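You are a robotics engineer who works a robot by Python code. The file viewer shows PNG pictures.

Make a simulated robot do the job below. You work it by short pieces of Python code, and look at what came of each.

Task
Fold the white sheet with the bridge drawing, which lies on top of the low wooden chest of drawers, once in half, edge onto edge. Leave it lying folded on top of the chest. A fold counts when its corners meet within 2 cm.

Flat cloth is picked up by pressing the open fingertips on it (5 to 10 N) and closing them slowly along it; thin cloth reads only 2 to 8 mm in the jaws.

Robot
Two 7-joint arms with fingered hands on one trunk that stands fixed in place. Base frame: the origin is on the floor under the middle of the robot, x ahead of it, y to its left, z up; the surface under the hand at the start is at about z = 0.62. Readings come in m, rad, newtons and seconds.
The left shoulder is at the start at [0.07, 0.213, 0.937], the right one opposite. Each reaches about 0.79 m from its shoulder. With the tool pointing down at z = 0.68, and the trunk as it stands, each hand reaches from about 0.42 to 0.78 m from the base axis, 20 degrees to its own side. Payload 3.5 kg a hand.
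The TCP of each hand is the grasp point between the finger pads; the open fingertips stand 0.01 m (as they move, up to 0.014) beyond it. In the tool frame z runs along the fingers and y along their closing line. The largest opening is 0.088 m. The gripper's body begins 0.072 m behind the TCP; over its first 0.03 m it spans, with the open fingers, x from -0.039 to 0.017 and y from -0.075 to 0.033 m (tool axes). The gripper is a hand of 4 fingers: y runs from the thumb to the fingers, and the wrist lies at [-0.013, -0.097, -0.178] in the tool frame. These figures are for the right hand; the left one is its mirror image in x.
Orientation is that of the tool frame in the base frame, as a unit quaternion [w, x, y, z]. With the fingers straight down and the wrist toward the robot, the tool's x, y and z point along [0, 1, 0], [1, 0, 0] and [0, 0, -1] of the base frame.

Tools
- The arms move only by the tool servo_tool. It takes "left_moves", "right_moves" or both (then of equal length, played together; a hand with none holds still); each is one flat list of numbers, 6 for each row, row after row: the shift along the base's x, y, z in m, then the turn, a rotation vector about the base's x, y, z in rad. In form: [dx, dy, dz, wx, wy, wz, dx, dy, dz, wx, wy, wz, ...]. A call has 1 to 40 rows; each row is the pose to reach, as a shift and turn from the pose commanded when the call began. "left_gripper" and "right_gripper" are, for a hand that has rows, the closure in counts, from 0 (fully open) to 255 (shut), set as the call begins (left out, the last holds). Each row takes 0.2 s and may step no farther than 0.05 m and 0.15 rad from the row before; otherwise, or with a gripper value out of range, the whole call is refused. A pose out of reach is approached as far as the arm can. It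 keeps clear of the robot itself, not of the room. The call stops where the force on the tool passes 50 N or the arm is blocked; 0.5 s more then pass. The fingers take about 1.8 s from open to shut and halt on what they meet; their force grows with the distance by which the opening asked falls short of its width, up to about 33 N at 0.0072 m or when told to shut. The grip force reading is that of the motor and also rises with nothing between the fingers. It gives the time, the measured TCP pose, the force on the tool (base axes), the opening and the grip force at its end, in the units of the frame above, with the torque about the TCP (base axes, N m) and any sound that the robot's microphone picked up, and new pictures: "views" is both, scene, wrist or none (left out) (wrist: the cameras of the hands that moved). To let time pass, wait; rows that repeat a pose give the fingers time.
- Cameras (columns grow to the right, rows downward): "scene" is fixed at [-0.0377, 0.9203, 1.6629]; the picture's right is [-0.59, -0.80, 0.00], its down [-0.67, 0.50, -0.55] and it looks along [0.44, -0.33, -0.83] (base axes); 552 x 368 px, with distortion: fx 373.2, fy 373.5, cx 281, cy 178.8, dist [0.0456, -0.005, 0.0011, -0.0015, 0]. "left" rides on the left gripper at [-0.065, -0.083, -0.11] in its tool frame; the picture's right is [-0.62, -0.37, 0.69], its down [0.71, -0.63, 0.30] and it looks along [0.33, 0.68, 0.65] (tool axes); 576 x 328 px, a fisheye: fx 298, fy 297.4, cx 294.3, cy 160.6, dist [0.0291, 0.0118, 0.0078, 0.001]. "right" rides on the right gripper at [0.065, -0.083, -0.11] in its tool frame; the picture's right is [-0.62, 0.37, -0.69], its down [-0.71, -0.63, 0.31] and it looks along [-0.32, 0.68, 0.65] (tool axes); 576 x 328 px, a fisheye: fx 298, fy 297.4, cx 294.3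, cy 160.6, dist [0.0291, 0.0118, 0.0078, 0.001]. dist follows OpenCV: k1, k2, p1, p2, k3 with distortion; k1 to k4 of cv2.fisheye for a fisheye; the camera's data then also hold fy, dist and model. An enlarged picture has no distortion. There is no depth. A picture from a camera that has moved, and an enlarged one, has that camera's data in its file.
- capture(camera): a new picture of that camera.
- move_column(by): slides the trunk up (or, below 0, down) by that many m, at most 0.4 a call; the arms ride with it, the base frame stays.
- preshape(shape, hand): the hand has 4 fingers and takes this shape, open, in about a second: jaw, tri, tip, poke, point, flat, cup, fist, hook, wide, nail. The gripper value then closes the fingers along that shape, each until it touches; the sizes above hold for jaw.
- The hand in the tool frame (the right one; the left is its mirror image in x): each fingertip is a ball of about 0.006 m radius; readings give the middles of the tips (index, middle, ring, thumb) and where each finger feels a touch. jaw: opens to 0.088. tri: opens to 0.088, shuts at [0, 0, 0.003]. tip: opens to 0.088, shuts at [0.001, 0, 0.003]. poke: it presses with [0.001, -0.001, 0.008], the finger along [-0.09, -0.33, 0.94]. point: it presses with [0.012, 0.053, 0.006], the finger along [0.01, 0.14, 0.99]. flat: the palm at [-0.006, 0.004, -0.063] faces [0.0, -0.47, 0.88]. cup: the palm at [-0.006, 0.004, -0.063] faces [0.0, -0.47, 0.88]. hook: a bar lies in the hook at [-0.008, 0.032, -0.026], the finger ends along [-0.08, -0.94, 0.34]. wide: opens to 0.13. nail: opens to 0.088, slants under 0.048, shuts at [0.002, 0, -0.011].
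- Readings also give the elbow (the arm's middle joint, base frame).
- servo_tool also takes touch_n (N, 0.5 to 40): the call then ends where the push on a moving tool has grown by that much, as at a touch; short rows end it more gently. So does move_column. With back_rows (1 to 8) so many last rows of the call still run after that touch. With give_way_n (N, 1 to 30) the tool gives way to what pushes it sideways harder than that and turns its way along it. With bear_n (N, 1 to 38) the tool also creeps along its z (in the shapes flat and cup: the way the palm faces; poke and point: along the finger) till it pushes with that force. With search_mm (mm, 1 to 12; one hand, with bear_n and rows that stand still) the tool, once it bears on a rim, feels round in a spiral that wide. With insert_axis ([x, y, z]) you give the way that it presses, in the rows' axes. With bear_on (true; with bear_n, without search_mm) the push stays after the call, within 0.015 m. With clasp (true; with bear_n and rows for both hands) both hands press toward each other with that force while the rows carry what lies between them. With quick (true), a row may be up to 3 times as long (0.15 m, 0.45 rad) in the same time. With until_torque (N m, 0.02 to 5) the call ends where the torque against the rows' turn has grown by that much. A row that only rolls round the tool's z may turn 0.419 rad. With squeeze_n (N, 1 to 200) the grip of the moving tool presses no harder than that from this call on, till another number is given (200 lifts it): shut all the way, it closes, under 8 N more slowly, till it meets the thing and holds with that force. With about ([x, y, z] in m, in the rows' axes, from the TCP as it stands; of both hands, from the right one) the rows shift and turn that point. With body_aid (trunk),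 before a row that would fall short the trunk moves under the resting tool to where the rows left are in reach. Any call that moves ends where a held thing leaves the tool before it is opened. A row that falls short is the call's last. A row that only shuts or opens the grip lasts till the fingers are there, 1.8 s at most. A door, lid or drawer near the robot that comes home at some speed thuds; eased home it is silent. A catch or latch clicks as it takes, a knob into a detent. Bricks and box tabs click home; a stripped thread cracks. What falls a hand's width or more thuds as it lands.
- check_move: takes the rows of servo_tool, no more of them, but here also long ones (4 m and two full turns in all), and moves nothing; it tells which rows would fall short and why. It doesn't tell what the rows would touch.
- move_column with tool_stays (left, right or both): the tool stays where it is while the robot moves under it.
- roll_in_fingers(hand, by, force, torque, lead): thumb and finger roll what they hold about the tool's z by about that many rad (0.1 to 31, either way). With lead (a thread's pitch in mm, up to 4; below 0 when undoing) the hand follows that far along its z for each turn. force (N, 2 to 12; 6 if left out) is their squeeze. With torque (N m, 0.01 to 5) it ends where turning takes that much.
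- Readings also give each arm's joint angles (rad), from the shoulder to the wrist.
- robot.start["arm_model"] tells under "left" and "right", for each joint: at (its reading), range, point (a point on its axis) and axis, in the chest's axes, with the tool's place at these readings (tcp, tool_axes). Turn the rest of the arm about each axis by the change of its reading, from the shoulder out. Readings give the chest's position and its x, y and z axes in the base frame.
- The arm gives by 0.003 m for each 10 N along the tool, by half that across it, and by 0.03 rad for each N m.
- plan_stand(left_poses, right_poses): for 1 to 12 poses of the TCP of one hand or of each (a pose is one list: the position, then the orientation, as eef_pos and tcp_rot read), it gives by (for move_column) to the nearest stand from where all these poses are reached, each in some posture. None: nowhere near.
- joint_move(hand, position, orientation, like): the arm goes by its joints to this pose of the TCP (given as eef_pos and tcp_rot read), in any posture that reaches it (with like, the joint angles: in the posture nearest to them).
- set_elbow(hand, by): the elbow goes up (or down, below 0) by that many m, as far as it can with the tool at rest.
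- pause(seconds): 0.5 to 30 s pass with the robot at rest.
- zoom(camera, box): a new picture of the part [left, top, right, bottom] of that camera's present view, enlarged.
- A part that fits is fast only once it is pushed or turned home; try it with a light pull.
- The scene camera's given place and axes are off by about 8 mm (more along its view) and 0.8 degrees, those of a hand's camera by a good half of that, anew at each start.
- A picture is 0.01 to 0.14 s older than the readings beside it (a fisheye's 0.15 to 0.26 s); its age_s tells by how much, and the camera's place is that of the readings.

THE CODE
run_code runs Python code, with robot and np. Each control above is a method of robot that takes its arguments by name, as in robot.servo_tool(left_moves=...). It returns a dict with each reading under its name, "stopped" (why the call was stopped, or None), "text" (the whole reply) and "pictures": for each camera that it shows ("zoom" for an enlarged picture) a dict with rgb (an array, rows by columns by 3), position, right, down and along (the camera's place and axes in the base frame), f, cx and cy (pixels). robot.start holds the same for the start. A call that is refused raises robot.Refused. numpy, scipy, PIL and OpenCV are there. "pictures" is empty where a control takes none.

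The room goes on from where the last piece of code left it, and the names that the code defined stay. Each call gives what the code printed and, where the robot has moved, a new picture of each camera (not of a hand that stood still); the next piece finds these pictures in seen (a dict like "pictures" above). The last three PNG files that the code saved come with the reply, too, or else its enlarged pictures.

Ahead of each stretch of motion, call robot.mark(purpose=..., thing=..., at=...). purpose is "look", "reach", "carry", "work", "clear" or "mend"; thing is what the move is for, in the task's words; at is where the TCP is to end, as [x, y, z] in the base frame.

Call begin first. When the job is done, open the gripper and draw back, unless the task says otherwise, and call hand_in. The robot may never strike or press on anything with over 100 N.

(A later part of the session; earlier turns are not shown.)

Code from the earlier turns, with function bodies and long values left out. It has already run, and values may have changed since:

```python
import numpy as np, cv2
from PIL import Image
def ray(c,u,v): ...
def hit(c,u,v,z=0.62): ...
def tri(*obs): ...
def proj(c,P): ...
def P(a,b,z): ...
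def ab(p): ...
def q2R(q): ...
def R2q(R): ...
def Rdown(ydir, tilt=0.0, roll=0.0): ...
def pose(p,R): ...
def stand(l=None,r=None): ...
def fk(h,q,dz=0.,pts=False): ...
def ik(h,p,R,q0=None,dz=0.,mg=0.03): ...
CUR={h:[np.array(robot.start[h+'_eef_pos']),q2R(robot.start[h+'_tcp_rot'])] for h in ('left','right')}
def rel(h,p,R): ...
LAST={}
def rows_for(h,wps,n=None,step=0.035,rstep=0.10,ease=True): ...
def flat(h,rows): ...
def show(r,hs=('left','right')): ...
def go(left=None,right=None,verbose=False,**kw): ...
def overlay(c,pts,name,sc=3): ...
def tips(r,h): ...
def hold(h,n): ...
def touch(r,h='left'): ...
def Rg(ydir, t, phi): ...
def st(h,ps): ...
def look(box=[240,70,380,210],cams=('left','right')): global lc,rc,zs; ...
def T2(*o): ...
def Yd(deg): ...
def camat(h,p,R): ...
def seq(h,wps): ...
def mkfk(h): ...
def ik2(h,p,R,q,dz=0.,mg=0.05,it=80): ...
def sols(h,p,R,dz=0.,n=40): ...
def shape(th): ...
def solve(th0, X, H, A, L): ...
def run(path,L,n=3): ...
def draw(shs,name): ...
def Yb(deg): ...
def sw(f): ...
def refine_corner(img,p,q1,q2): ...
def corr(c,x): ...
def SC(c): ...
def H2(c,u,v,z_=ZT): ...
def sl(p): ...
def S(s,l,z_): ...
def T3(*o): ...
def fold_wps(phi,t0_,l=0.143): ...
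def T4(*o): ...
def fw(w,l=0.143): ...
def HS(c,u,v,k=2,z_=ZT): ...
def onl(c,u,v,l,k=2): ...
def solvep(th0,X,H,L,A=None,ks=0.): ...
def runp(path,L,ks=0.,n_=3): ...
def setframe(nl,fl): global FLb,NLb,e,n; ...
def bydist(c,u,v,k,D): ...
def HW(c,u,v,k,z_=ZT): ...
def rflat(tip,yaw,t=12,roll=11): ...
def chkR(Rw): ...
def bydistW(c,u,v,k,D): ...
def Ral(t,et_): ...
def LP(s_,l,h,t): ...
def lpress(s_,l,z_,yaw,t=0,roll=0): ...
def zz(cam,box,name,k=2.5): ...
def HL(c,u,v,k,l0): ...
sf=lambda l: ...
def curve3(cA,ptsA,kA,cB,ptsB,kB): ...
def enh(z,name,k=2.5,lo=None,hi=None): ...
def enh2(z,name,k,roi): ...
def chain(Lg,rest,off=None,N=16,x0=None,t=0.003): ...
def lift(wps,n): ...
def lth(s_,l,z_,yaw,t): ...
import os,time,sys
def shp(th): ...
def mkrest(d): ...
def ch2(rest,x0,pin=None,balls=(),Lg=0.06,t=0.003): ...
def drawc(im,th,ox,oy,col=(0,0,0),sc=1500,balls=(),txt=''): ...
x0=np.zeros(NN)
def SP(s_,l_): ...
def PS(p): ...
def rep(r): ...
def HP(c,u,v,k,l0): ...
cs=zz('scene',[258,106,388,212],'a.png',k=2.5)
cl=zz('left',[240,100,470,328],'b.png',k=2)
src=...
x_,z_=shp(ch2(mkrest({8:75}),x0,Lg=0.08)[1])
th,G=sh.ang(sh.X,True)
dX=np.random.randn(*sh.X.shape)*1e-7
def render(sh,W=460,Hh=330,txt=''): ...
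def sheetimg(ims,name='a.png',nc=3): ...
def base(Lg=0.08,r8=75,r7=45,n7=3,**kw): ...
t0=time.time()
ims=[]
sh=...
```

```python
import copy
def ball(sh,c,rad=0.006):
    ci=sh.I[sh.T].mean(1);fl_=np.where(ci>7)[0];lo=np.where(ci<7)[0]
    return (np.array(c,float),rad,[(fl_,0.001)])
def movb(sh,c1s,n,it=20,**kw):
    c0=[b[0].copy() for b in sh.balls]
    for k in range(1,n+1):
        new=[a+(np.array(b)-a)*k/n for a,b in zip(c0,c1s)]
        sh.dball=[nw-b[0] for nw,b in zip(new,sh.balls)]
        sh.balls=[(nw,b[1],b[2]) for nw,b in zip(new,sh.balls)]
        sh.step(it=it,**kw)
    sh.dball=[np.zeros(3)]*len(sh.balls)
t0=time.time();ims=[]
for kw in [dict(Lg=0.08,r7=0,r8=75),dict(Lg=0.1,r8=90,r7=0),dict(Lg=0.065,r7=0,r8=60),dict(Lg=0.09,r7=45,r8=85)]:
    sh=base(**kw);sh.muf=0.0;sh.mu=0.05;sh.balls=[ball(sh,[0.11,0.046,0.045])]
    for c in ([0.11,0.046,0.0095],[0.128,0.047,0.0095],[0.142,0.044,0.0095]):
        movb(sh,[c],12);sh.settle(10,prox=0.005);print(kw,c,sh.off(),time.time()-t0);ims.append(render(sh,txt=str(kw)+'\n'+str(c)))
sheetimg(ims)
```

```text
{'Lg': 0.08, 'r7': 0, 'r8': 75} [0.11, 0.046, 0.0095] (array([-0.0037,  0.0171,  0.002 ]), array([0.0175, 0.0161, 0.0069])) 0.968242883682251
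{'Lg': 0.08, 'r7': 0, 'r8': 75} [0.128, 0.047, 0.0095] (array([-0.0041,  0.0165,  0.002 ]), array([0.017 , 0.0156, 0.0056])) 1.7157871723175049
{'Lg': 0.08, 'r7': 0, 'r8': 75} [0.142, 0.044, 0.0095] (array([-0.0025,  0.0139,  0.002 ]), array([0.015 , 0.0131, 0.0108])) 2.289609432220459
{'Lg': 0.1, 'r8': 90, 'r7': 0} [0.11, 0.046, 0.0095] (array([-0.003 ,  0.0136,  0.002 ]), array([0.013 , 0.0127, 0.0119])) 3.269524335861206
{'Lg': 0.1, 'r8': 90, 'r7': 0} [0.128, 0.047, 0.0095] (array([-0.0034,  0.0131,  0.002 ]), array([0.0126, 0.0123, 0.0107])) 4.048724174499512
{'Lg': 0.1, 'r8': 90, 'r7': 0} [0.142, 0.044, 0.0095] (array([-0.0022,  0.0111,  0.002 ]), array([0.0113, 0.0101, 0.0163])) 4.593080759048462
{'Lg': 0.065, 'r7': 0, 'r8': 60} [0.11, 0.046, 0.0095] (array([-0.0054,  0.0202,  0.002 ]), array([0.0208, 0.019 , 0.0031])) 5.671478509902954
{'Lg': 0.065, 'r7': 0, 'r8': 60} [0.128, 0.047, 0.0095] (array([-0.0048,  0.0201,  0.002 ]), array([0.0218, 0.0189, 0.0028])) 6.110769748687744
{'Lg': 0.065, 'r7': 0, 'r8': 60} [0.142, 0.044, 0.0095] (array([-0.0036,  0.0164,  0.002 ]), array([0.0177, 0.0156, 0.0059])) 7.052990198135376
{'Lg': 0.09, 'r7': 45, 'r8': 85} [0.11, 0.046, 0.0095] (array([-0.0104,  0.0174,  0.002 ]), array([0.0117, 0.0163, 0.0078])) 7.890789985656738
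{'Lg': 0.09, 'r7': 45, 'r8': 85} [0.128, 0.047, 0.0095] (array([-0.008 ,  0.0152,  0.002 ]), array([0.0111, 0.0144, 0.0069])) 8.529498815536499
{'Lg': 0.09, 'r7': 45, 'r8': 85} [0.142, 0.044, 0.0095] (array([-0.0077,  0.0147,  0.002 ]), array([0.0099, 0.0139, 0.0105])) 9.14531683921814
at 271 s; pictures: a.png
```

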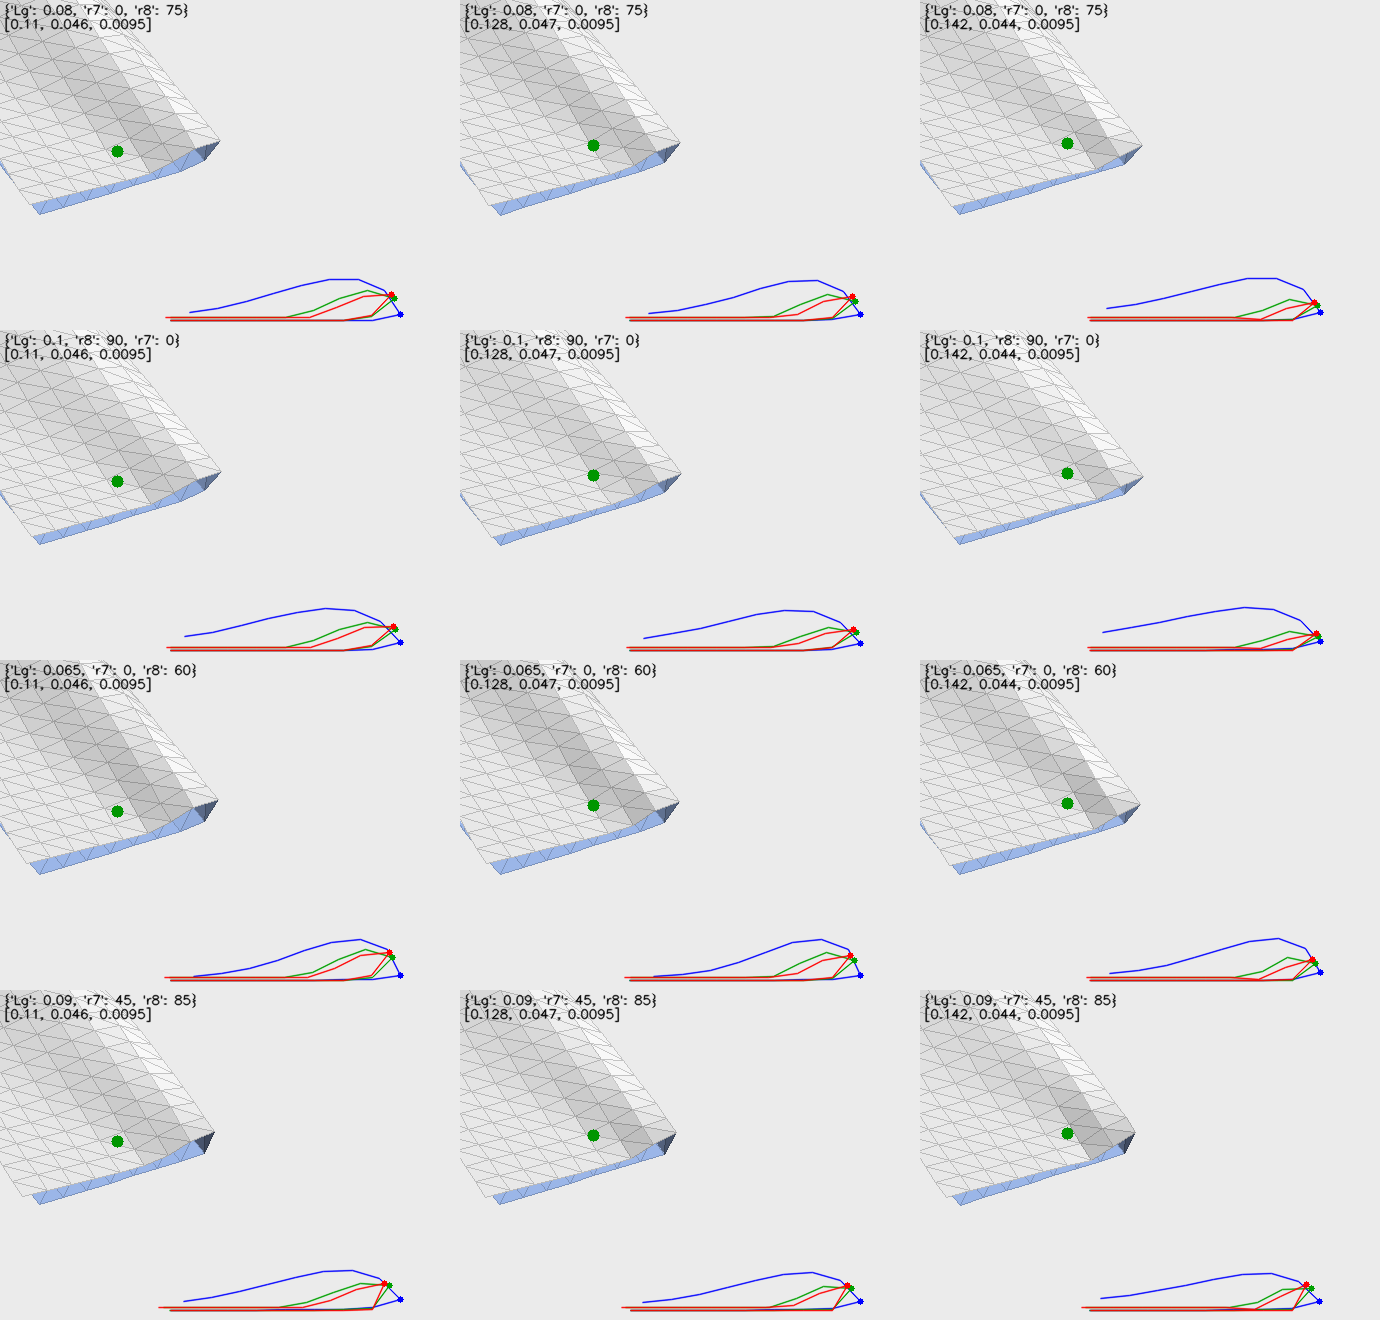

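```python
def pinpt(sh,m,l,k=1500.):
    idx,b=sh.mat(m,l);p=(sh.X[idx]*b[:,None]).sum(0);return [idx,b,p,k]
def movp(sh,tgs,n,it=20,**kw):
    c0=[p[2].copy() for p in sh.pins]
    for k in range(1,n+1):
        for p,a,b in zip(sh.pins,c0,tgs): p[2]=a+(np.array(b)-a)*k/n
        sh.step(it=it,**kw)
t0=time.time();ims=[]
for kw in [dict(Lg=0.08,r7=0,r8=75),dict(Lg=0.1,r8=90,r7=0),dict(Lg=0.09,r7=45,r8=85),dict(Lg=0.09,r7=45,r8=85,ke=20000.)]:
    sh=base(**kw);sh.mu=0.05;sh.pins=[pinpt(sh,0.092,0.036)];p0=sh.pins[0][2].copy();print(np.round(p0,4))
    for c in ([0.11,0.046,0.003],[0.128,0.047,0.003],[0.142,0.044,0.003]):
        movp(sh,[c],12);sh.settle(10,prox=0.005);idx,b,tg,k_=sh.pins[0];F=k_*(tg-(sh.X[idx]*b[:,None]).sum(0))
        print(kw,c,sh.off(),np.round(F,2));ims.append(render(sh,txt=str(kw)+'\n'+str(c)))
sheetimg(ims)
```

```text
[0.111  0.0452 0.0243]
{'Lg': 0.08, 'r7': 0, 'r8': 75} [0.11, 0.046, 0.003] (array([-0.0104,  0.0193,  0.002 ]), array([0.0129, 0.0184, 0.0052])) [-0.03  0.01 -0.12]
{'Lg': 0.08, 'r7': 0, 'r8': 75} [0.128, 0.047, 0.003] (array([0.0067, 0.024 , 0.002 ]), array([0.0378, 0.0213, 0.0179])) [ 0.09  0.04 -0.15]
{'Lg': 0.08, 'r7': 0, 'r8': 75} [0.142, 0.044, 0.003] (array([0.0218, 0.0158, 0.002 ]), array([0.0394, 0.0138, 0.0202])) [ 0.13  0.04 -0.22]
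[0.1111 0.0439 0.0326]
{'Lg': 0.1, 'r8': 90, 'r7': 0} [0.11, 0.046, 0.003] (array([-0.0101,  0.018 ,  0.002 ]), array([0.011 , 0.0172, 0.0092])) [-0.05  0.04 -0.19]
{'Lg': 0.1, 'r8': 90, 'r7': 0} [0.128, 0.047, 0.003] (array([0.0067, 0.0233, 0.002 ]), array([0.0346, 0.0185, 0.0356])) [ 0.19  0.09 -0.25]
{'Lg': 0.1, 'r8': 90, 'r7': 0} [0.142, 0.044, 0.003] (array([0.0218, 0.0148, 0.002 ]), array([0.0355, 0.011 , 0.0336])) [ 0.27  0.08 -0.41]
[0.1064 0.0448 0.0221]
{'Lg': 0.09, 'r7': 45, 'r8': 85} [0.11, 0.046, 0.003] (array([-0.0107,  0.0203,  0.002 ]), array([0.0149, 0.019 , 0.0089])) [ 0.01  0.03 -0.1 ]
{'Lg': 0.09, 'r7': 45, 'r8': 85} [0.128, 0.047, 0.003] (array([0.0071, 0.0218, 0.002 ]), array([0.0325, 0.0193, 0.0211])) [ 0.17  0.08 -0.22]
{'Lg': 0.09, 'r7': 45, 'r8': 85} [0.142, 0.044, 0.003] (array([0.0225, 0.0127, 0.002 ]), array([0.0325, 0.0109, 0.0222])) [ 0.21  0.07 -0.35]
[0.107  0.0439 0.0227]
{'Lg': 0.09, 'r7': 45, 'r8': 85, 'ke': 20000.0} [0.11, 0.046, 0.003] (array([-0.0105,  0.0196,  0.002 ]), array([0.014 , 0.0185, 0.0079])) [ 0.01  0.07 -0.15]
{'Lg': 0.09, 'r7': 45, 'r8': 85, 'ke': 20000.0} [0.128, 0.047, 0.003] (array([0.0069, 0.0227, 0.002 ]), array([0.0343, 0.02  , 0.0206])) [ 0.18  0.08 -0.23]
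{'Lg': 0.09, 'r7': 45, 'r8': 85, 'ke': 20000.0} [0.142, 0.044, 0.003] (array([0.0223, 0.0137, 0.002 ]), array([0.0345, 0.0117, 0.0215])) [ 0.22  0.07 -0.33]
at 271 s; pictures: a.png
```

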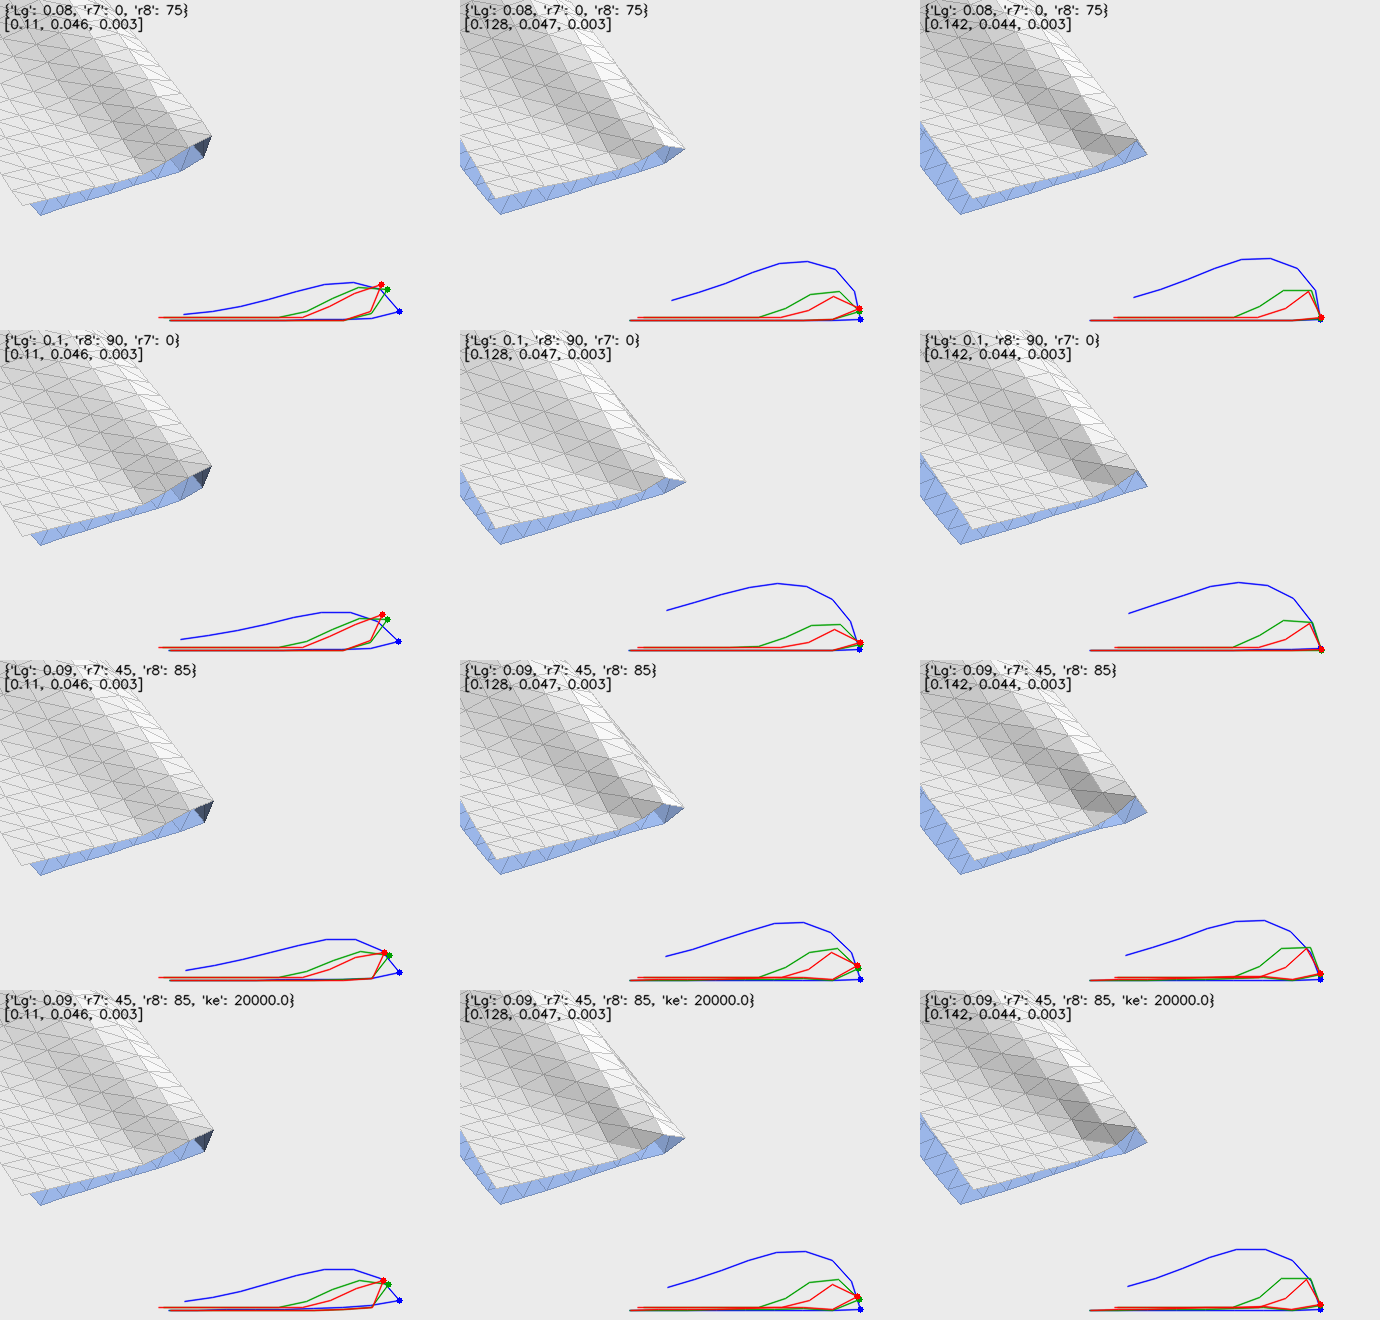

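```python
def rel_(sh,n=40):
    mu=sh.mu;sh.mu=0.02;sh.settle(n,prox=0.003,plastic=False);sh.mu=mu;return sh
def res(sh):
    a,b=sh.off();return f'near {np.round(a*1000).astype(int)} far {np.round(b*1000).astype(int)}'
for kw in [dict(Lg=0.08,r7=0,r8=75),dict(Lg=0.09,r7=45,r8=85)]:
    b0=rel_(base(**kw));print(kw,res(b0))
    for nm_,ops in [('r9 near1',[(9,0,1,80)]),('r9 near2',[(9,0,2,80)]),('r9 near3',[(9,0,3,80)]),('r9 near5',[(9,0,5,80)]),('r9 j2-4',[(9,2,4,80)]),('r10 near2',[(10,0,2,80)]),('r10 near3',[(10,0,3,80)]),('r11 near3',[(11,0,3,80)]),('r7 far1',[(7,10,11,80)]),('r7 far2',[(7,9,11,80)]),('r7 far3',[(7,8,11,80)]),('r8 all+15',[(8,0,11,kw['r8']+15)]),('r8 near+30',[(8,0,5,kw['r8']+30)]),('r8 far+30',[(8,6,11,kw['r8']+30)]),('r8 near3=0',[(8,0,3,0)]),('r8 far3=0',[(8,8,11,0)]),('r10 far valley',[(10,8,11,-60)]),('r11 far valley',[(11,8,11,-60)]),('r9 all',[(9,0,11,80)]),('r7 r9 all',[(9,0,11,80),(7,0,11,80)])]:
        s2=copy.deepcopy(b0)
        for i_,j0,j1,a_ in ops: s2.th0[s2.row(i_,j0,j1)]=np.radians(a_)
        print('   ',nm_,res(rel_(s2)))
```

```text
{'Lg': 0.08, 'r7': 0, 'r8': 75} near [-7 20  2] far [19 19  3]
    r9 near1 near [-1 14  2] far [18 14  3]
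    r9 near2 near [ 5 10  2] far [17 10  3]
    r9 near3 near [10  6  2] far [17  6  4]
    r9 near5 near [18  1  2] far [18  1  5]
    r9 j2-4 near [-1 16  2] far [19 15  4]
    r10 near2 near [ 7 11  2] far [20 11  2]
    r10 near3 near [14  8  2] far [21  8  2]
    r11 near3 near [10 12  2] far [25 12  2]
    r7 far1 near [-8 14  2] far [ 9 13  3]
    r7 far2 near [-9  8  2] far [0 8 2]
    r7 far3 near [-10   4   2] far [-8  4  2]
    r8 all+15 near [-5 13  2] far [12 13  2]
    r8 near+30 near [-4 14  2] far [15 13  4]
    r8 far+30 near [-5 12  2] far [10 12  2]
    r8 near3=0 near [-11  25   2] far [18 23  2]
    r8 far3=0 near [-3 30  2] far [41 27 14]
    r10 far valley near [-10  18   2] far [12 17  3]
    r11 far valley near [-10  18   2] far [14 17  2]
    r9 all near [24  5  2] far [31  4  2]
    r7 r9 all near [-4 -1  2] far [-5 -1  2]
{'Lg': 0.09, 'r7': 45, 'r8': 85} near [-12  20   2] far [14 18  4]
    r9 near1 near [-7 15  2] far [13 14  3]
    r9 near2 near [-2 11  2] far [12 10  4]
    r9 near3 near [3 8 2] far [12  7  5]
    r9 near5 near [10  4  2] far [13  4  5]
    r9 j2-4 near [-6 16  2] far [15 15  6]
    r10 near2 near [ 0 12  2] far [15 12  2]
    r10 near3 near [6 9 2] far [16  8  2]
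    r11 near3 near [ 4 12  2] far [18 12  2]
    r7 far1 near [-13  15   2] far [ 7 14  3]
    r7 far2 near [-14  10   2] far [-1 10  2]
    r7 far3 near [-14   6   2] far [-8  6  2]
    r8 all+15 near [-9 14  2] far [ 9 13  3]
    r8 near+30 near [-8 14  2] far [10 13  5]
    r8 far+30 near [-10  13   2] far [ 8 13  2]
    r8 near3=0 near [-20  27   2] far [14 26  2]
    r8 far3=0 near [-9 29  2] far [31 25 25]
    r10 far valley near [-15  17   2] far [ 8 16  4]
    r11 far valley near [-14  18   2] far [10 17  2]
    r9 all near [16  7  2] far [26  7  2]
    r7 r9 all near [-1 -3  2] far [-5 -3  2]
at 271 s; pictures: none, as the robot has not moved
```

```python
def plast(s2,b0):
    d=np.degrees(s2.th0-b0.th0);o=[]
    for k in np.where(np.abs(d)>8)[0]:
        a,b=s2.H[k,:2];o.append(f'({s2.I[a]},{s2.J[a]})-({s2.I[b]},{s2.J[b]}):{d[k]:.0f}')
    return ' '.join(o)
def press(s2,pts,z0=0.07,z1=0.0085,n=20,dx=0.0):
    s2.balls=[ball(s2,[p[0]-dx,p[1],z0]) for p in pts];s2.fc=[]
    movb(s2,[[p[0],p[1],z1] for p in pts],n);s2.settle(3)
def unpress(s2):
    movb(s2,[b[0]+[0,0,0.06] for b in s2.balls],10);s2.balls=[];s2.fc=[]
def unpin(s2):
    for k_ in (20.,3.,0.5):
        for p in s2.pins: p[3]=k_
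        s2.step()
    s2.pins=[];rel_(s2)
def place(b0,s_,l_):
    # material point of the flap that lies over (s_,l_)
    fl_=np.where(b0.I[b0.T].min(1)>=8)[0];Xf=b0.X.copy();Xf[:,2]=0
    d,B=b0.closest(Xf,np.array([s_,l_,0]),fl_);k=d.argmin();idx=b0.T[fl_[k]];return [idx,B[k],(b0.X[idx]*B[k][:,None]).sum(0),1500.]
t0=time.time();ims=[]
b0=rel_(base(Lg=0.1,r7=45,r8=90));print(res(b0))
for pts,dl in [([(0.11,0.046)],0),([(0.075,0.075),(0.075,0.10)],0),([(0.05,0.085),(0.05,0.11)],0),([(0.075,0.075),(0.075,0.10)],-0.015)]:
    s2=copy.deepcopy(b0);s2.mu=0.05;s2.pins=[place(s2,*p) for p in pts]
    movp(s2,[[p[0],p[1],0.003] for p in pts],8)
    movp(s2,[[p[0]+0.063,p[1]+dl,0.003] for p in pts],20);s2.settle(8,prox=0.005);ims.append(render(s2,txt=str(pts)+'\n'+res(s2)))
    press(s2,[(0.222,0.012),(0.224,0.026),(0.222,0.04)],dx=0.02);ims.append(render(s2,txt=res(s2)))
    unpress(s2);unpin(s2);ims.append(render(s2,txt=res(s2)));print(pts,res(s2),plast(s2,b0),time.time()-t0)
sheetimg(ims)
```

```text
near [-11  18   2] far [14 17  6]
[(0.11, 0.046)] near [4 7 2] far [12  6  8] (9,0)-(9,1):84 (9,1)-(9,2):84 (9,2)-(9,3):50 (9,3)-(9,4):23 5.675022602081299
[(0.075, 0.075), (0.075, 0.1)] near [-11  18   2] far [14 17  6]  8.74844479560852
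[(0.05, 0.085), (0.05, 0.11)] near [-11  18   2] far [14 17  6]  10.716184139251709
[(0.075, 0.075), (0.075, 0.1)] near [-11  18   2] far [14 17  6]  13.444980144500732
at 271 s; pictures: a.png
```

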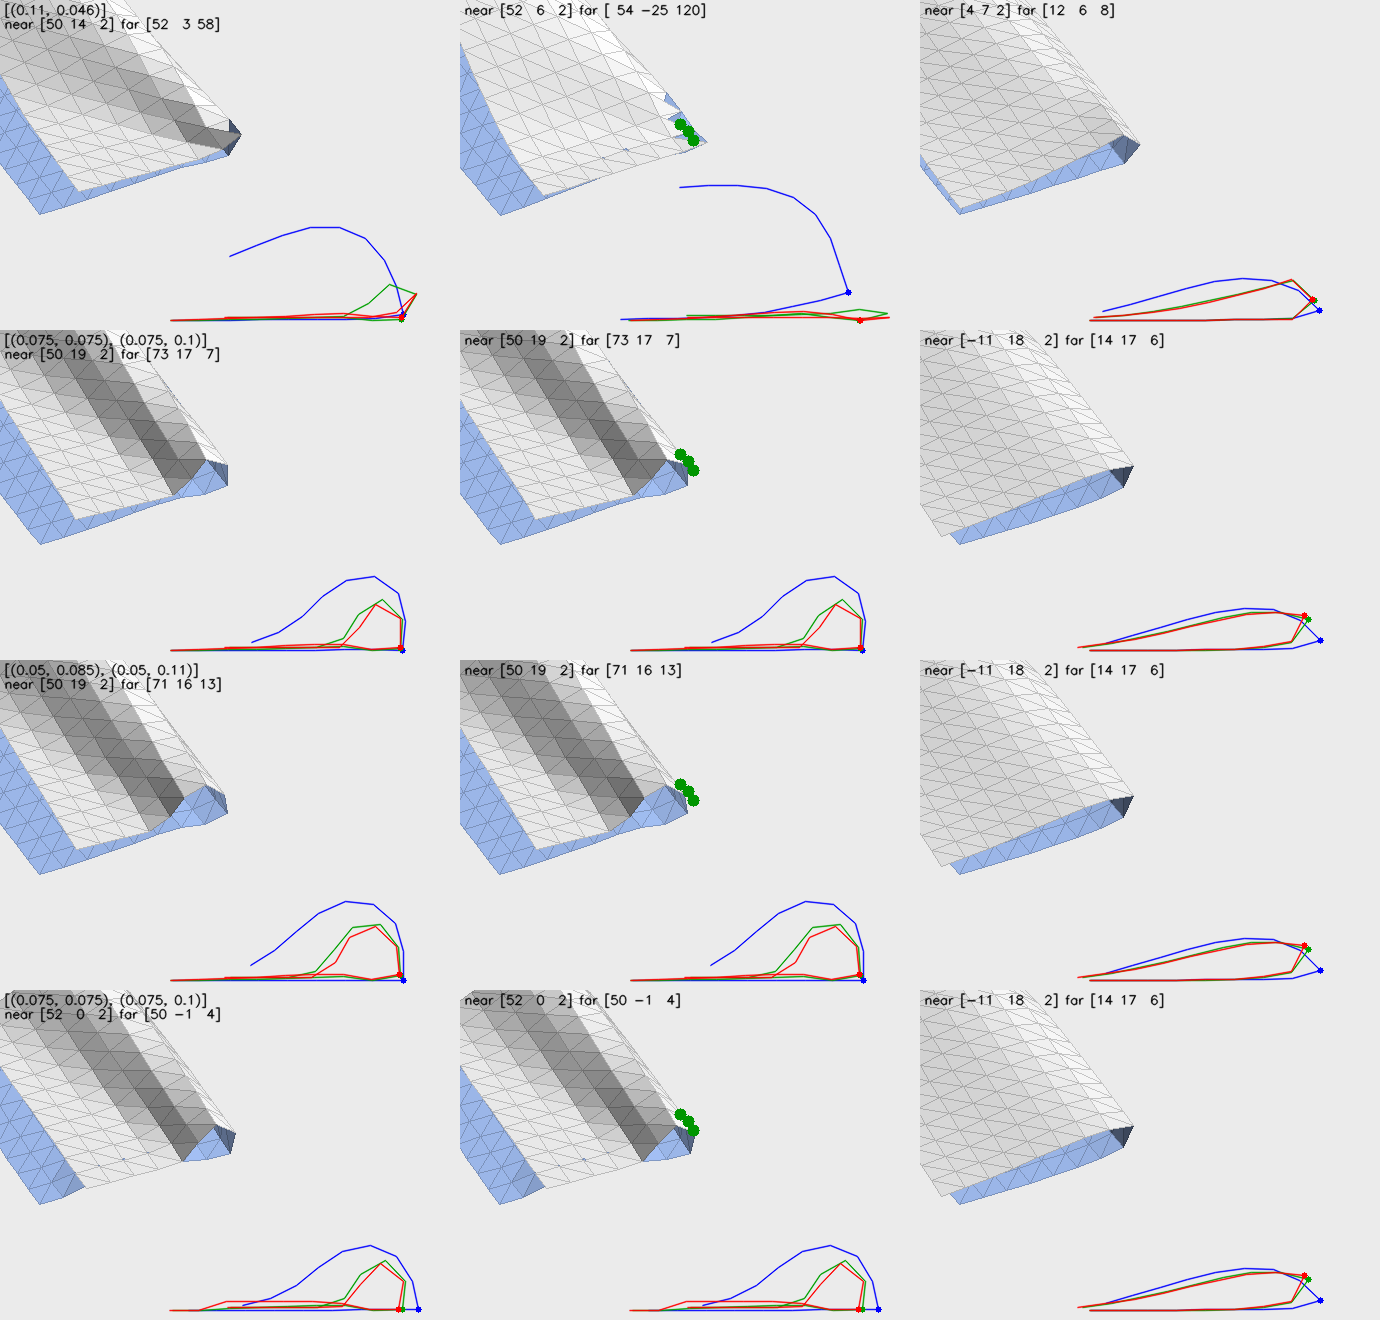

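```python
def iron(s2,offs,path,n=8):
    s2.balls=[ball(s2,np.array(path[0])+o) for o in offs];s2.fc=[];mz=0
    for p in path[1:]:
        movb(s2,[np.array(p)+o for o in offs],n);mz=max(mz,s2.X[:,2].max())
    s2.settle(3);return mz
t0=time.time();ims=[]
RO=[np.array([0,0,0.]),np.array([0.02,0.004,0]),np.array([-0.013,-0.018,0.003])]
for pts,dl,dr,path in [([(0.075,0.075),(0.075,0.10)],0,0.063,[(0.185,0.03,0.07),(0.188,0.03,0.04),(0.198,0.03,0.022),(0.208,0.03,0.0085)]),
                    ([(0.075,0.075),(0.075,0.10)],-0.01,0.063,[(0.185,0.03,0.07),(0.188,0.03,0.04),(0.198,0.03,0.022),(0.208,0.03,0.0085)]),
                    ([(0.085,0.06),(0.085,0.088)],-0.005,0.063,[(0.19,0.03,0.07),(0.192,0.03,0.04),(0.2,0.03,0.022),(0.208,0.03,0.0085)]),
                    ([(0.085,0.06),(0.085,0.088)],-0.005,0.05,[(0.185,0.03,0.07),(0.188,0.03,0.04),(0.198,0.03,0.022),(0.208,0.03,0.0085)])]:
    s2=copy.deepcopy(b0);s2.mu=0.05;s2.pins=[place(s2,*p) for p in pts]
    movp(s2,[[p[0],p[1],0.003] for p in pts],8)
    movp(s2,[[p[0]+dr,p[1]+dl,0.003] for p in pts],16);s2.settle(8,prox=0.005);s2.fix=[];s2.fix=[s2.ix(5,3),s2.ix(5,4)];s2.Xf=s2.X.copy();s2.settle(4);ims.append(render(s2,txt=str(pts)+'\n'+res(s2)))
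    mz=iron(s2,RO,path);ims.append(render(s2,txt=res(s2)))
    unpress(s2);s2.fix=list(b0.fix);s2.Xf=b0.Xf.copy();unpin(s2);ims.append(render(s2,txt=res(s2)));print(pts,res(s2),round(mz,3),plast(s2,b0),time.time()-t0)
sheetimg(ims)
```

```text
[(0.075, 0.075), (0.075, 0.1)] near [1 8 2] far [12  8  8] 0.102 (9,0)-(9,1):68 (9,1)-(9,2):78 (9,2)-(9,3):47 (9,3)-(9,4):22 7.540476322174072
[(0.075, 0.075), (0.075, 0.1)] near [5 6 2] far [12  6  8] 0.101 (9,0)-(9,1):72 (9,1)-(9,2):87 (9,2)-(9,3):68 (9,3)-(9,4):40 (9,4)-(9,5):14 15.017439126968384
[(0.085, 0.06), (0.085, 0.088)] near [4 7 2] far [12  7  8] 0.109 (9,0)-(9,1):70 (9,1)-(9,2):86 (9,2)-(9,3):59 (9,3)-(9,4):32 22.16850447654724
[(0.085, 0.06), (0.085, 0.088)] near [4 6 2] far [11  6  8] 0.105 (9,0)-(9,1):80 (9,1)-(9,2):87 (9,2)-(9,3):61 (9,3)-(9,4):27 29.11429238319397
at 271 s; pictures: a.png
```

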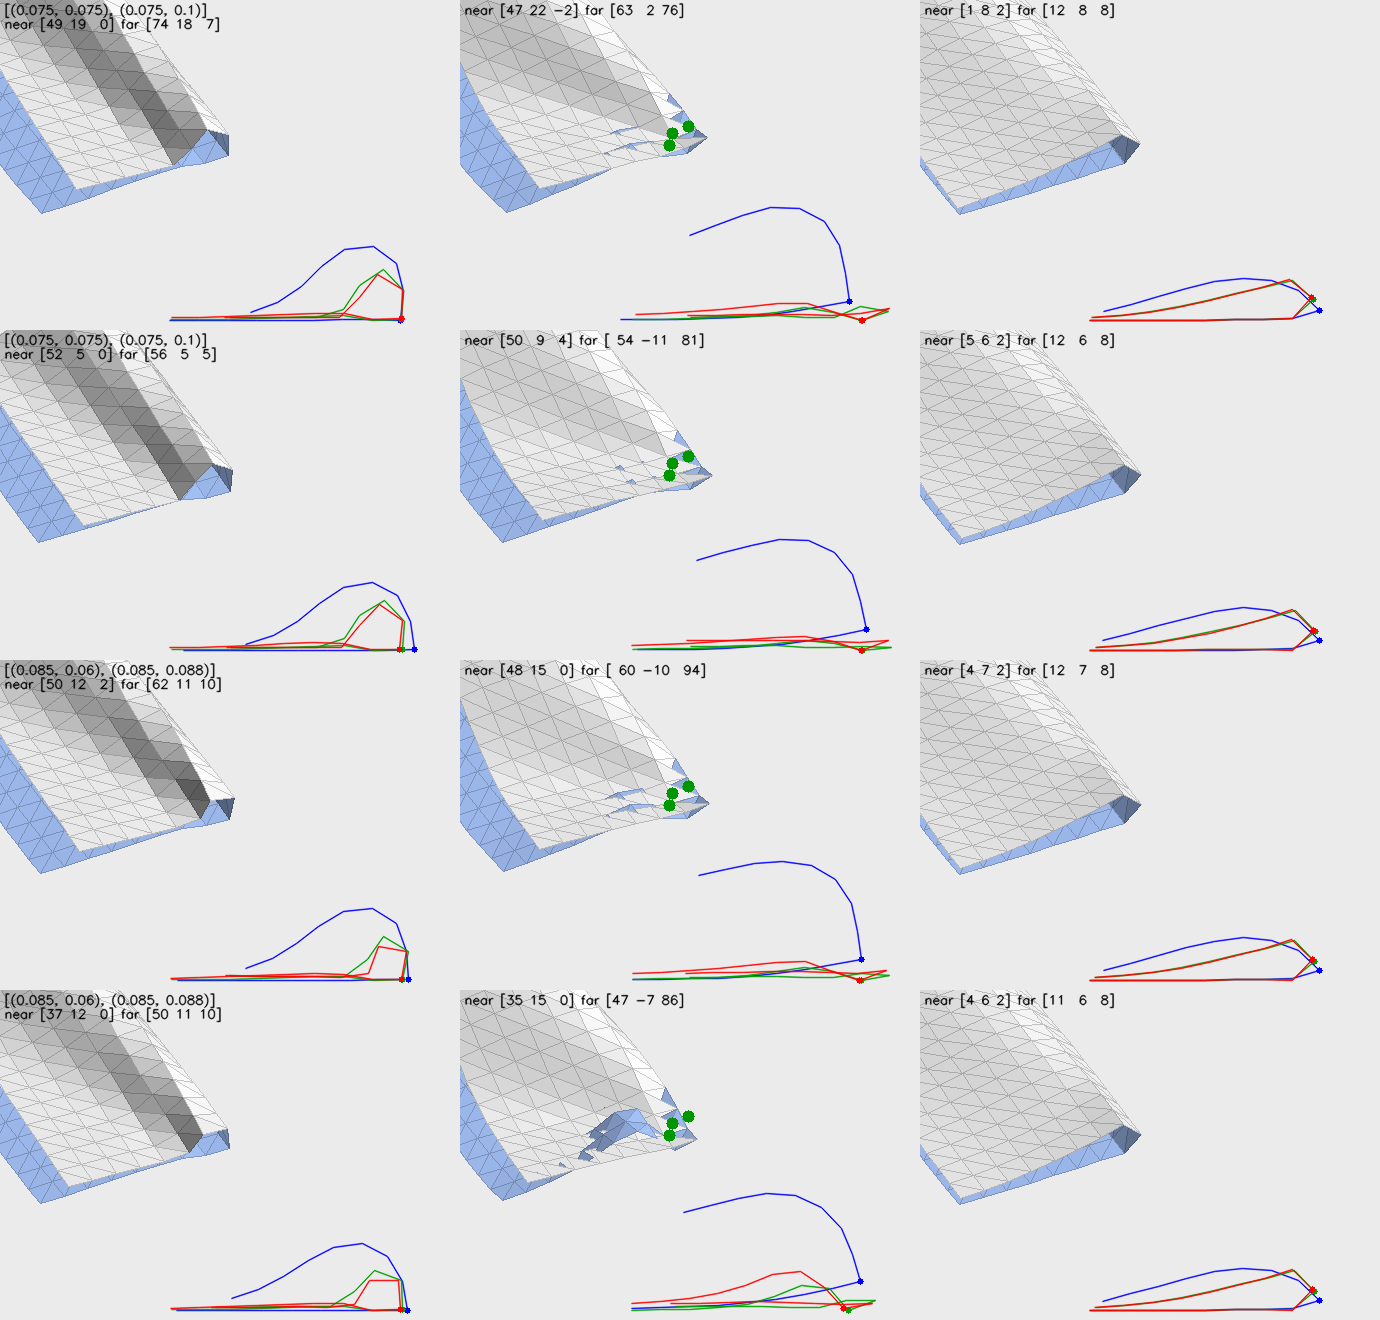

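```python
def fpos(thumb,yaw,tilt,gap):
    # finger-tip offsets in the primed sheet frame; yaw relative to s', gap = tip-centre distance
    o=[]
    for x_,dz_ in ((-0.0045,0.001),(0.009,0.0014),(0.0234,-0.002)):
        c,s_=np.cos(np.radians(tilt)),np.sin(np.radians(tilt));f=gap*c+dz_*s_;z=gap*s_-dz_*c
        a=np.radians(yaw);o.append(np.array(thumb)+[f*np.cos(a)-x_*np.sin(a),f*np.sin(a)+x_*np.cos(a),z])
    return o
def p2(b0,p,dr,dl,yaw,t1,gap,ims,gap2=None):
    s2=copy.deepcopy(b0);s2.mu=0.05;s2.pins=[place(s2,*p)]
    movp(s2,[[p[0],p[1],0.003]],8)
    s2.balls=[ball(s2,c) for c in fpos([p[0],p[1],0.0095],0,t1,gap)]
    for k in range(1,17):
        f=k/16;tp_=[p[0]+dr*f,p[1]+dl*f];s2.pins[0][2]=np.array(tp_+[0.003]);movb(s2,fpos(tp_+[0.0095],yaw*f,t1,gap),1)
    s2.settle(8,prox=0.005);ims.append(render(s2,txt=f'{p} {dr} {dl} {yaw}\n'+res(s2)));mz=0
    for k in range(1,21):
        movb(s2,fpos(tp_+[0.0095],yaw,t1*(1-k/20)-0.5,gap+((gap2 or gap)-gap)*k/20),1);mz=max(mz,s2.X[:,2].max())
    s2.settle(3);ims.append(render(s2,txt=res(s2)));fp=[np.round(b[0],3) for b in s2.balls]
    unpress(s2);unpin(s2);ims.append(render(s2,txt=res(s2)));print(p,res(s2),round(mz,3),plast(s2,b0),fp)
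ims=[]
p2(b0,(0.09,0.06),0.063,-0.005,-25,32,0.072,ims)
p2(b0,(0.08,0.065),0.063,-0.005,-25,32,0.083,ims)
p2(b0,(0.08,0.065),0.063,-0.015,-20,32,0.083,ims)
p2(b0,(0.10,0.055),0.063,-0.012,-20,32,0.063,ims)
sheetimg(ims)
```

```text
(0.09, 0.06) near [-11  18   2] far [14 17  6] 0.06  [array([0.216, 0.02 , 0.008]), array([0.222, 0.033, 0.007]), array([0.228, 0.046, 0.011])]
(0.08, 0.065) near [-11  18   2] far [14 17  6] 0.066  [array([0.216, 0.021, 0.008]), array([0.222, 0.033, 0.007]), array([0.228, 0.046, 0.011])]
(0.08, 0.065) near [-11  18   2] far [14 17  6] 0.047  [array([0.219, 0.017, 0.008]), array([0.224, 0.03 , 0.007]), array([0.229, 0.044, 0.011])]
(0.1, 0.055) near [-1 10  2] far [12 10  7] 0.088 (9,0)-(9,1):63 (9,1)-(9,2):54 (9,2)-(9,3):40 (9,3)-(9,4):22 [array([0.221, 0.017, 0.008]), array([0.225, 0.03 , 0.008]), array([0.23 , 0.043, 0.011])]
at 271 s; pictures: a.png
```

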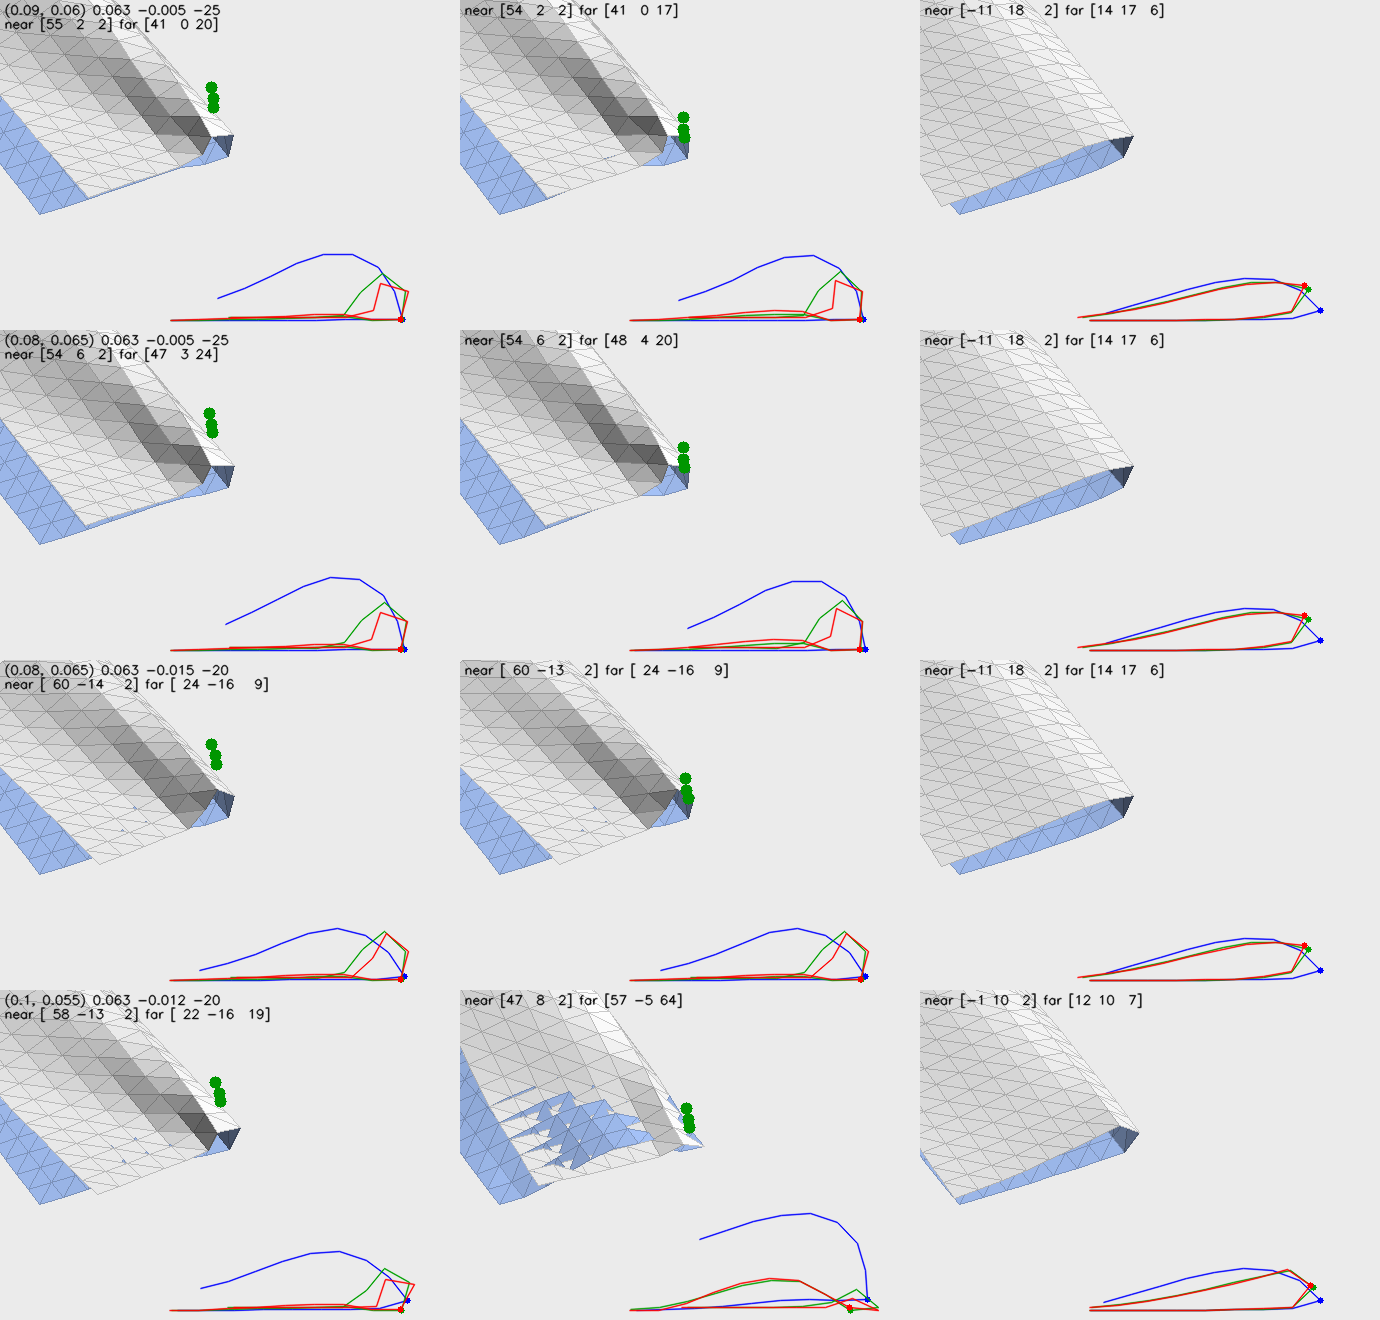

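```python
MF=np.array([0.0088,0.0282,0.0034])
def lfi(s_,l,z_,yaw=-41,t=-12,roll=0):
    R=Rdown(Yd(yaw),t,roll);return (S(*SP(s_,l),z_)-R.apply(MF),R)
for ro_ in (5,-5):
    p,R=lfi(0.08,0.084,0.63,roll=ro_);print(ro_,[PS(sl(p+R.apply(t))) for t in LAST['left_fingertips']],PS(sl(p+R.apply([-0.065,-0.083,-0.11]))))
def rfl(s_,l,z_,yaw,t=15,roll=5): return rflat(S(*SP(s_,l),z_),yaw,t,roll)
RT=[[0.0107,0.0808,-0.0207],[-0.0087,0.0924,-0.0203],[-0.0277,0.0841,-0.0227],[0.0339,0.0471,-0.0403]]
for cfg in [(84,15,5),(92,15,5),(101,14,4),(92,10,8)]:
    p,R=rfl(0.208,0.025,0.627,*cfg);print(cfg,[PS(sl(p+R.apply(t))) for t in RT],np.round(p+R.apply([0.065,-0.083,-0.11]),3),np.round(p+R.apply([-0.013,-0.097,-0.178]),3))
```

```text
5 [array([0.0787, 0.0704, 0.6295]), array([0.08 , 0.084, 0.63 ]), array([0.08  , 0.0978, 0.6348]), array([0.025 , 0.0738, 0.6421])] [-0.005  -0.0014  0.7571]
-5 [array([0.0787, 0.0705, 0.6319]), array([0.08 , 0.084, 0.63 ]), array([0.08  , 0.0985, 0.6323]), array([0.025 , 0.076 , 0.6437])] [-0.0051  0.022   0.77  ]
(84, 15, 5) [array([0.1972, 0.0067, 0.6315]), array([0.2067, 0.0272, 0.6325]), array([0.2271, 0.031 , 0.631 ]), array([ 0.2006, -0.0368,  0.6437])] [0.207 0.123 0.68 ] [0.236 0.04  0.735]
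(92, 15, 5) [array([0.1998, 0.0054, 0.6315]), array([0.2064, 0.027 , 0.6325]), array([0.2261, 0.0336, 0.631 ]), array([ 0.2093, -0.0373,  0.6437])] [0.218 0.098 0.68 ] [0.259 0.019 0.735]
(101, 14, 4) [array([0.2029, 0.0043, 0.6314]), array([0.2059, 0.0267, 0.6324]), array([0.2244, 0.0364, 0.6314]), array([ 0.2187, -0.0363,  0.6438])] [0.235 0.072 0.682] [0.288 0.002 0.739]
(92, 10, 8) [array([0.1999, 0.0058, 0.6333]), array([0.2062, 0.0275, 0.6322]), array([0.2259, 0.0342, 0.6305]), array([ 0.2095, -0.0353,  0.6498])] [0.225 0.098 0.7  ] [0.272 0.021 0.753]
at 271 s; pictures: none, as the robot has not moved
```

```python
def rfl(s_,l,z_,yaw,t=15,roll=5):
    R=Rdown(Yd(yaw),t,roll);return (S(*SP(s_,l),z_)-R.apply(RT[1]),R)
Lw=[lfi(0.08,0.084,0.655,roll=-5),lfi(0.08,0.084,0.628,roll=-5),lfi(0.128,0.084,0.628,roll=-5),lfi(0.146,0.078,0.628,roll=-5)]
print(robot.check_move(left_moves=seq('left',Lw))['text'][:600])
Rw=[rfl(0.025,-0.005,0.64,101,14,4),rfl(0.09,-0.045,0.66,96),rfl(0.165,-0.02,0.695,90),rfl(0.187,0.024,0.69,88),rfl(0.19,0.026,0.658,88),rfl(0.199,0.026,0.64,88),rfl(0.209,0.026,0.626,88)]
print(chkR(Rw)[:800])
print(PS(sl(CUR['left'][0])),PS(sl(CUR['right'][0])))
```

```text
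every row is in reach
left fingertips at the last pose, as now bent (base frame): [[0.433, 0.26, 0.629], [0.447, 0.26, 0.627], [0.461, 0.26, 0.629], [0.435, 0.313, 0.641]]
every row is in reach
[0.1157 0.063  0.6795] [ 0.0772 -0.0555  0.5841]
at 271 s; pictures: scene
```

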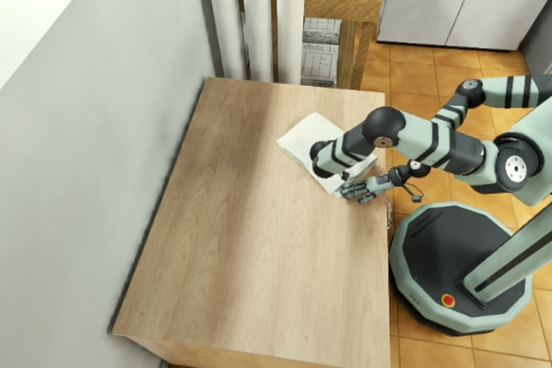

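```python
w=[lfi(0.084,0.083,0.658,t=-9,roll=-4),lfi(0.08,0.084,0.629,roll=-5)]
w3=lfi(0.110,0.084,0.628,roll=-5)
robot.mark(purpose='mend',thing='white sheet: roll the fold so the corners meet',at=list(w3[0]))
r=go(left=rows_for('left',w,n=11));rep(r)
cs=zz('scene',[258,106,388,212],'c.png',k=2.5)
r=go(left=hold('left',3)+rows_for('left',[w3],n=7),bear_n=5,insert_axis=[0,0,-1]);rep(r)
cs=zz('scene',[258,106,388,212],'a.png',k=2.5)
cl2=zz('left',[0,0,576,328],'b.png',k=2)
```

```text
t 274.1 stopped: None
left ab [0.0769 0.0797 0.6373] F [0.3, -0.1, 1.0] w 0.0436 g 0.1 q [2.11, 0.344, -0.485, 1.557, -0.806, -0.661, -1.569]
None L [array([0.0792, 0.0714, 0.6295]), array([0.0805, 0.0849, 0.6278]), array([0.0805, 0.0994, 0.6302]), array([0.0253, 0.0769, 0.6407])] R [array([0.0191, 0.0042, 0.6243]), array([0.0371, 0.0142, 0.6255])]
['left_ft_force: [0.3, -0.1, 1.0]', 'right_ft_force: [-0.6, -1.2, 6.4]', 'right_still pressing with: 7']
t 277.5 stopped: None
left ab [0.0992 0.062  0.6364] F [-0.2, 3.9, 4.5] w 0.0437 g 0.1 q [2.119, 0.279, -0.454, 1.613, -0.784, -0.609, -1.543]
None L [array([0.1082, 0.0728, 0.6279]), array([0.1081, 0.0861, 0.6279]), array([0.109 , 0.1006, 0.6292]), array([0.0537, 0.0783, 0.641 ])] R [array([0.0204, 0.0065, 0.6256]), array([0.0384, 0.0148, 0.6256])]
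['left_ft_force: [-0.2, 3.9, 4.5]', 'right_ft_force: [0.7, -2.5, 7.4]', 'right_still pressing with: 7']
at 278 s; pictures: scene, left, c.png, a.png, b.png
```

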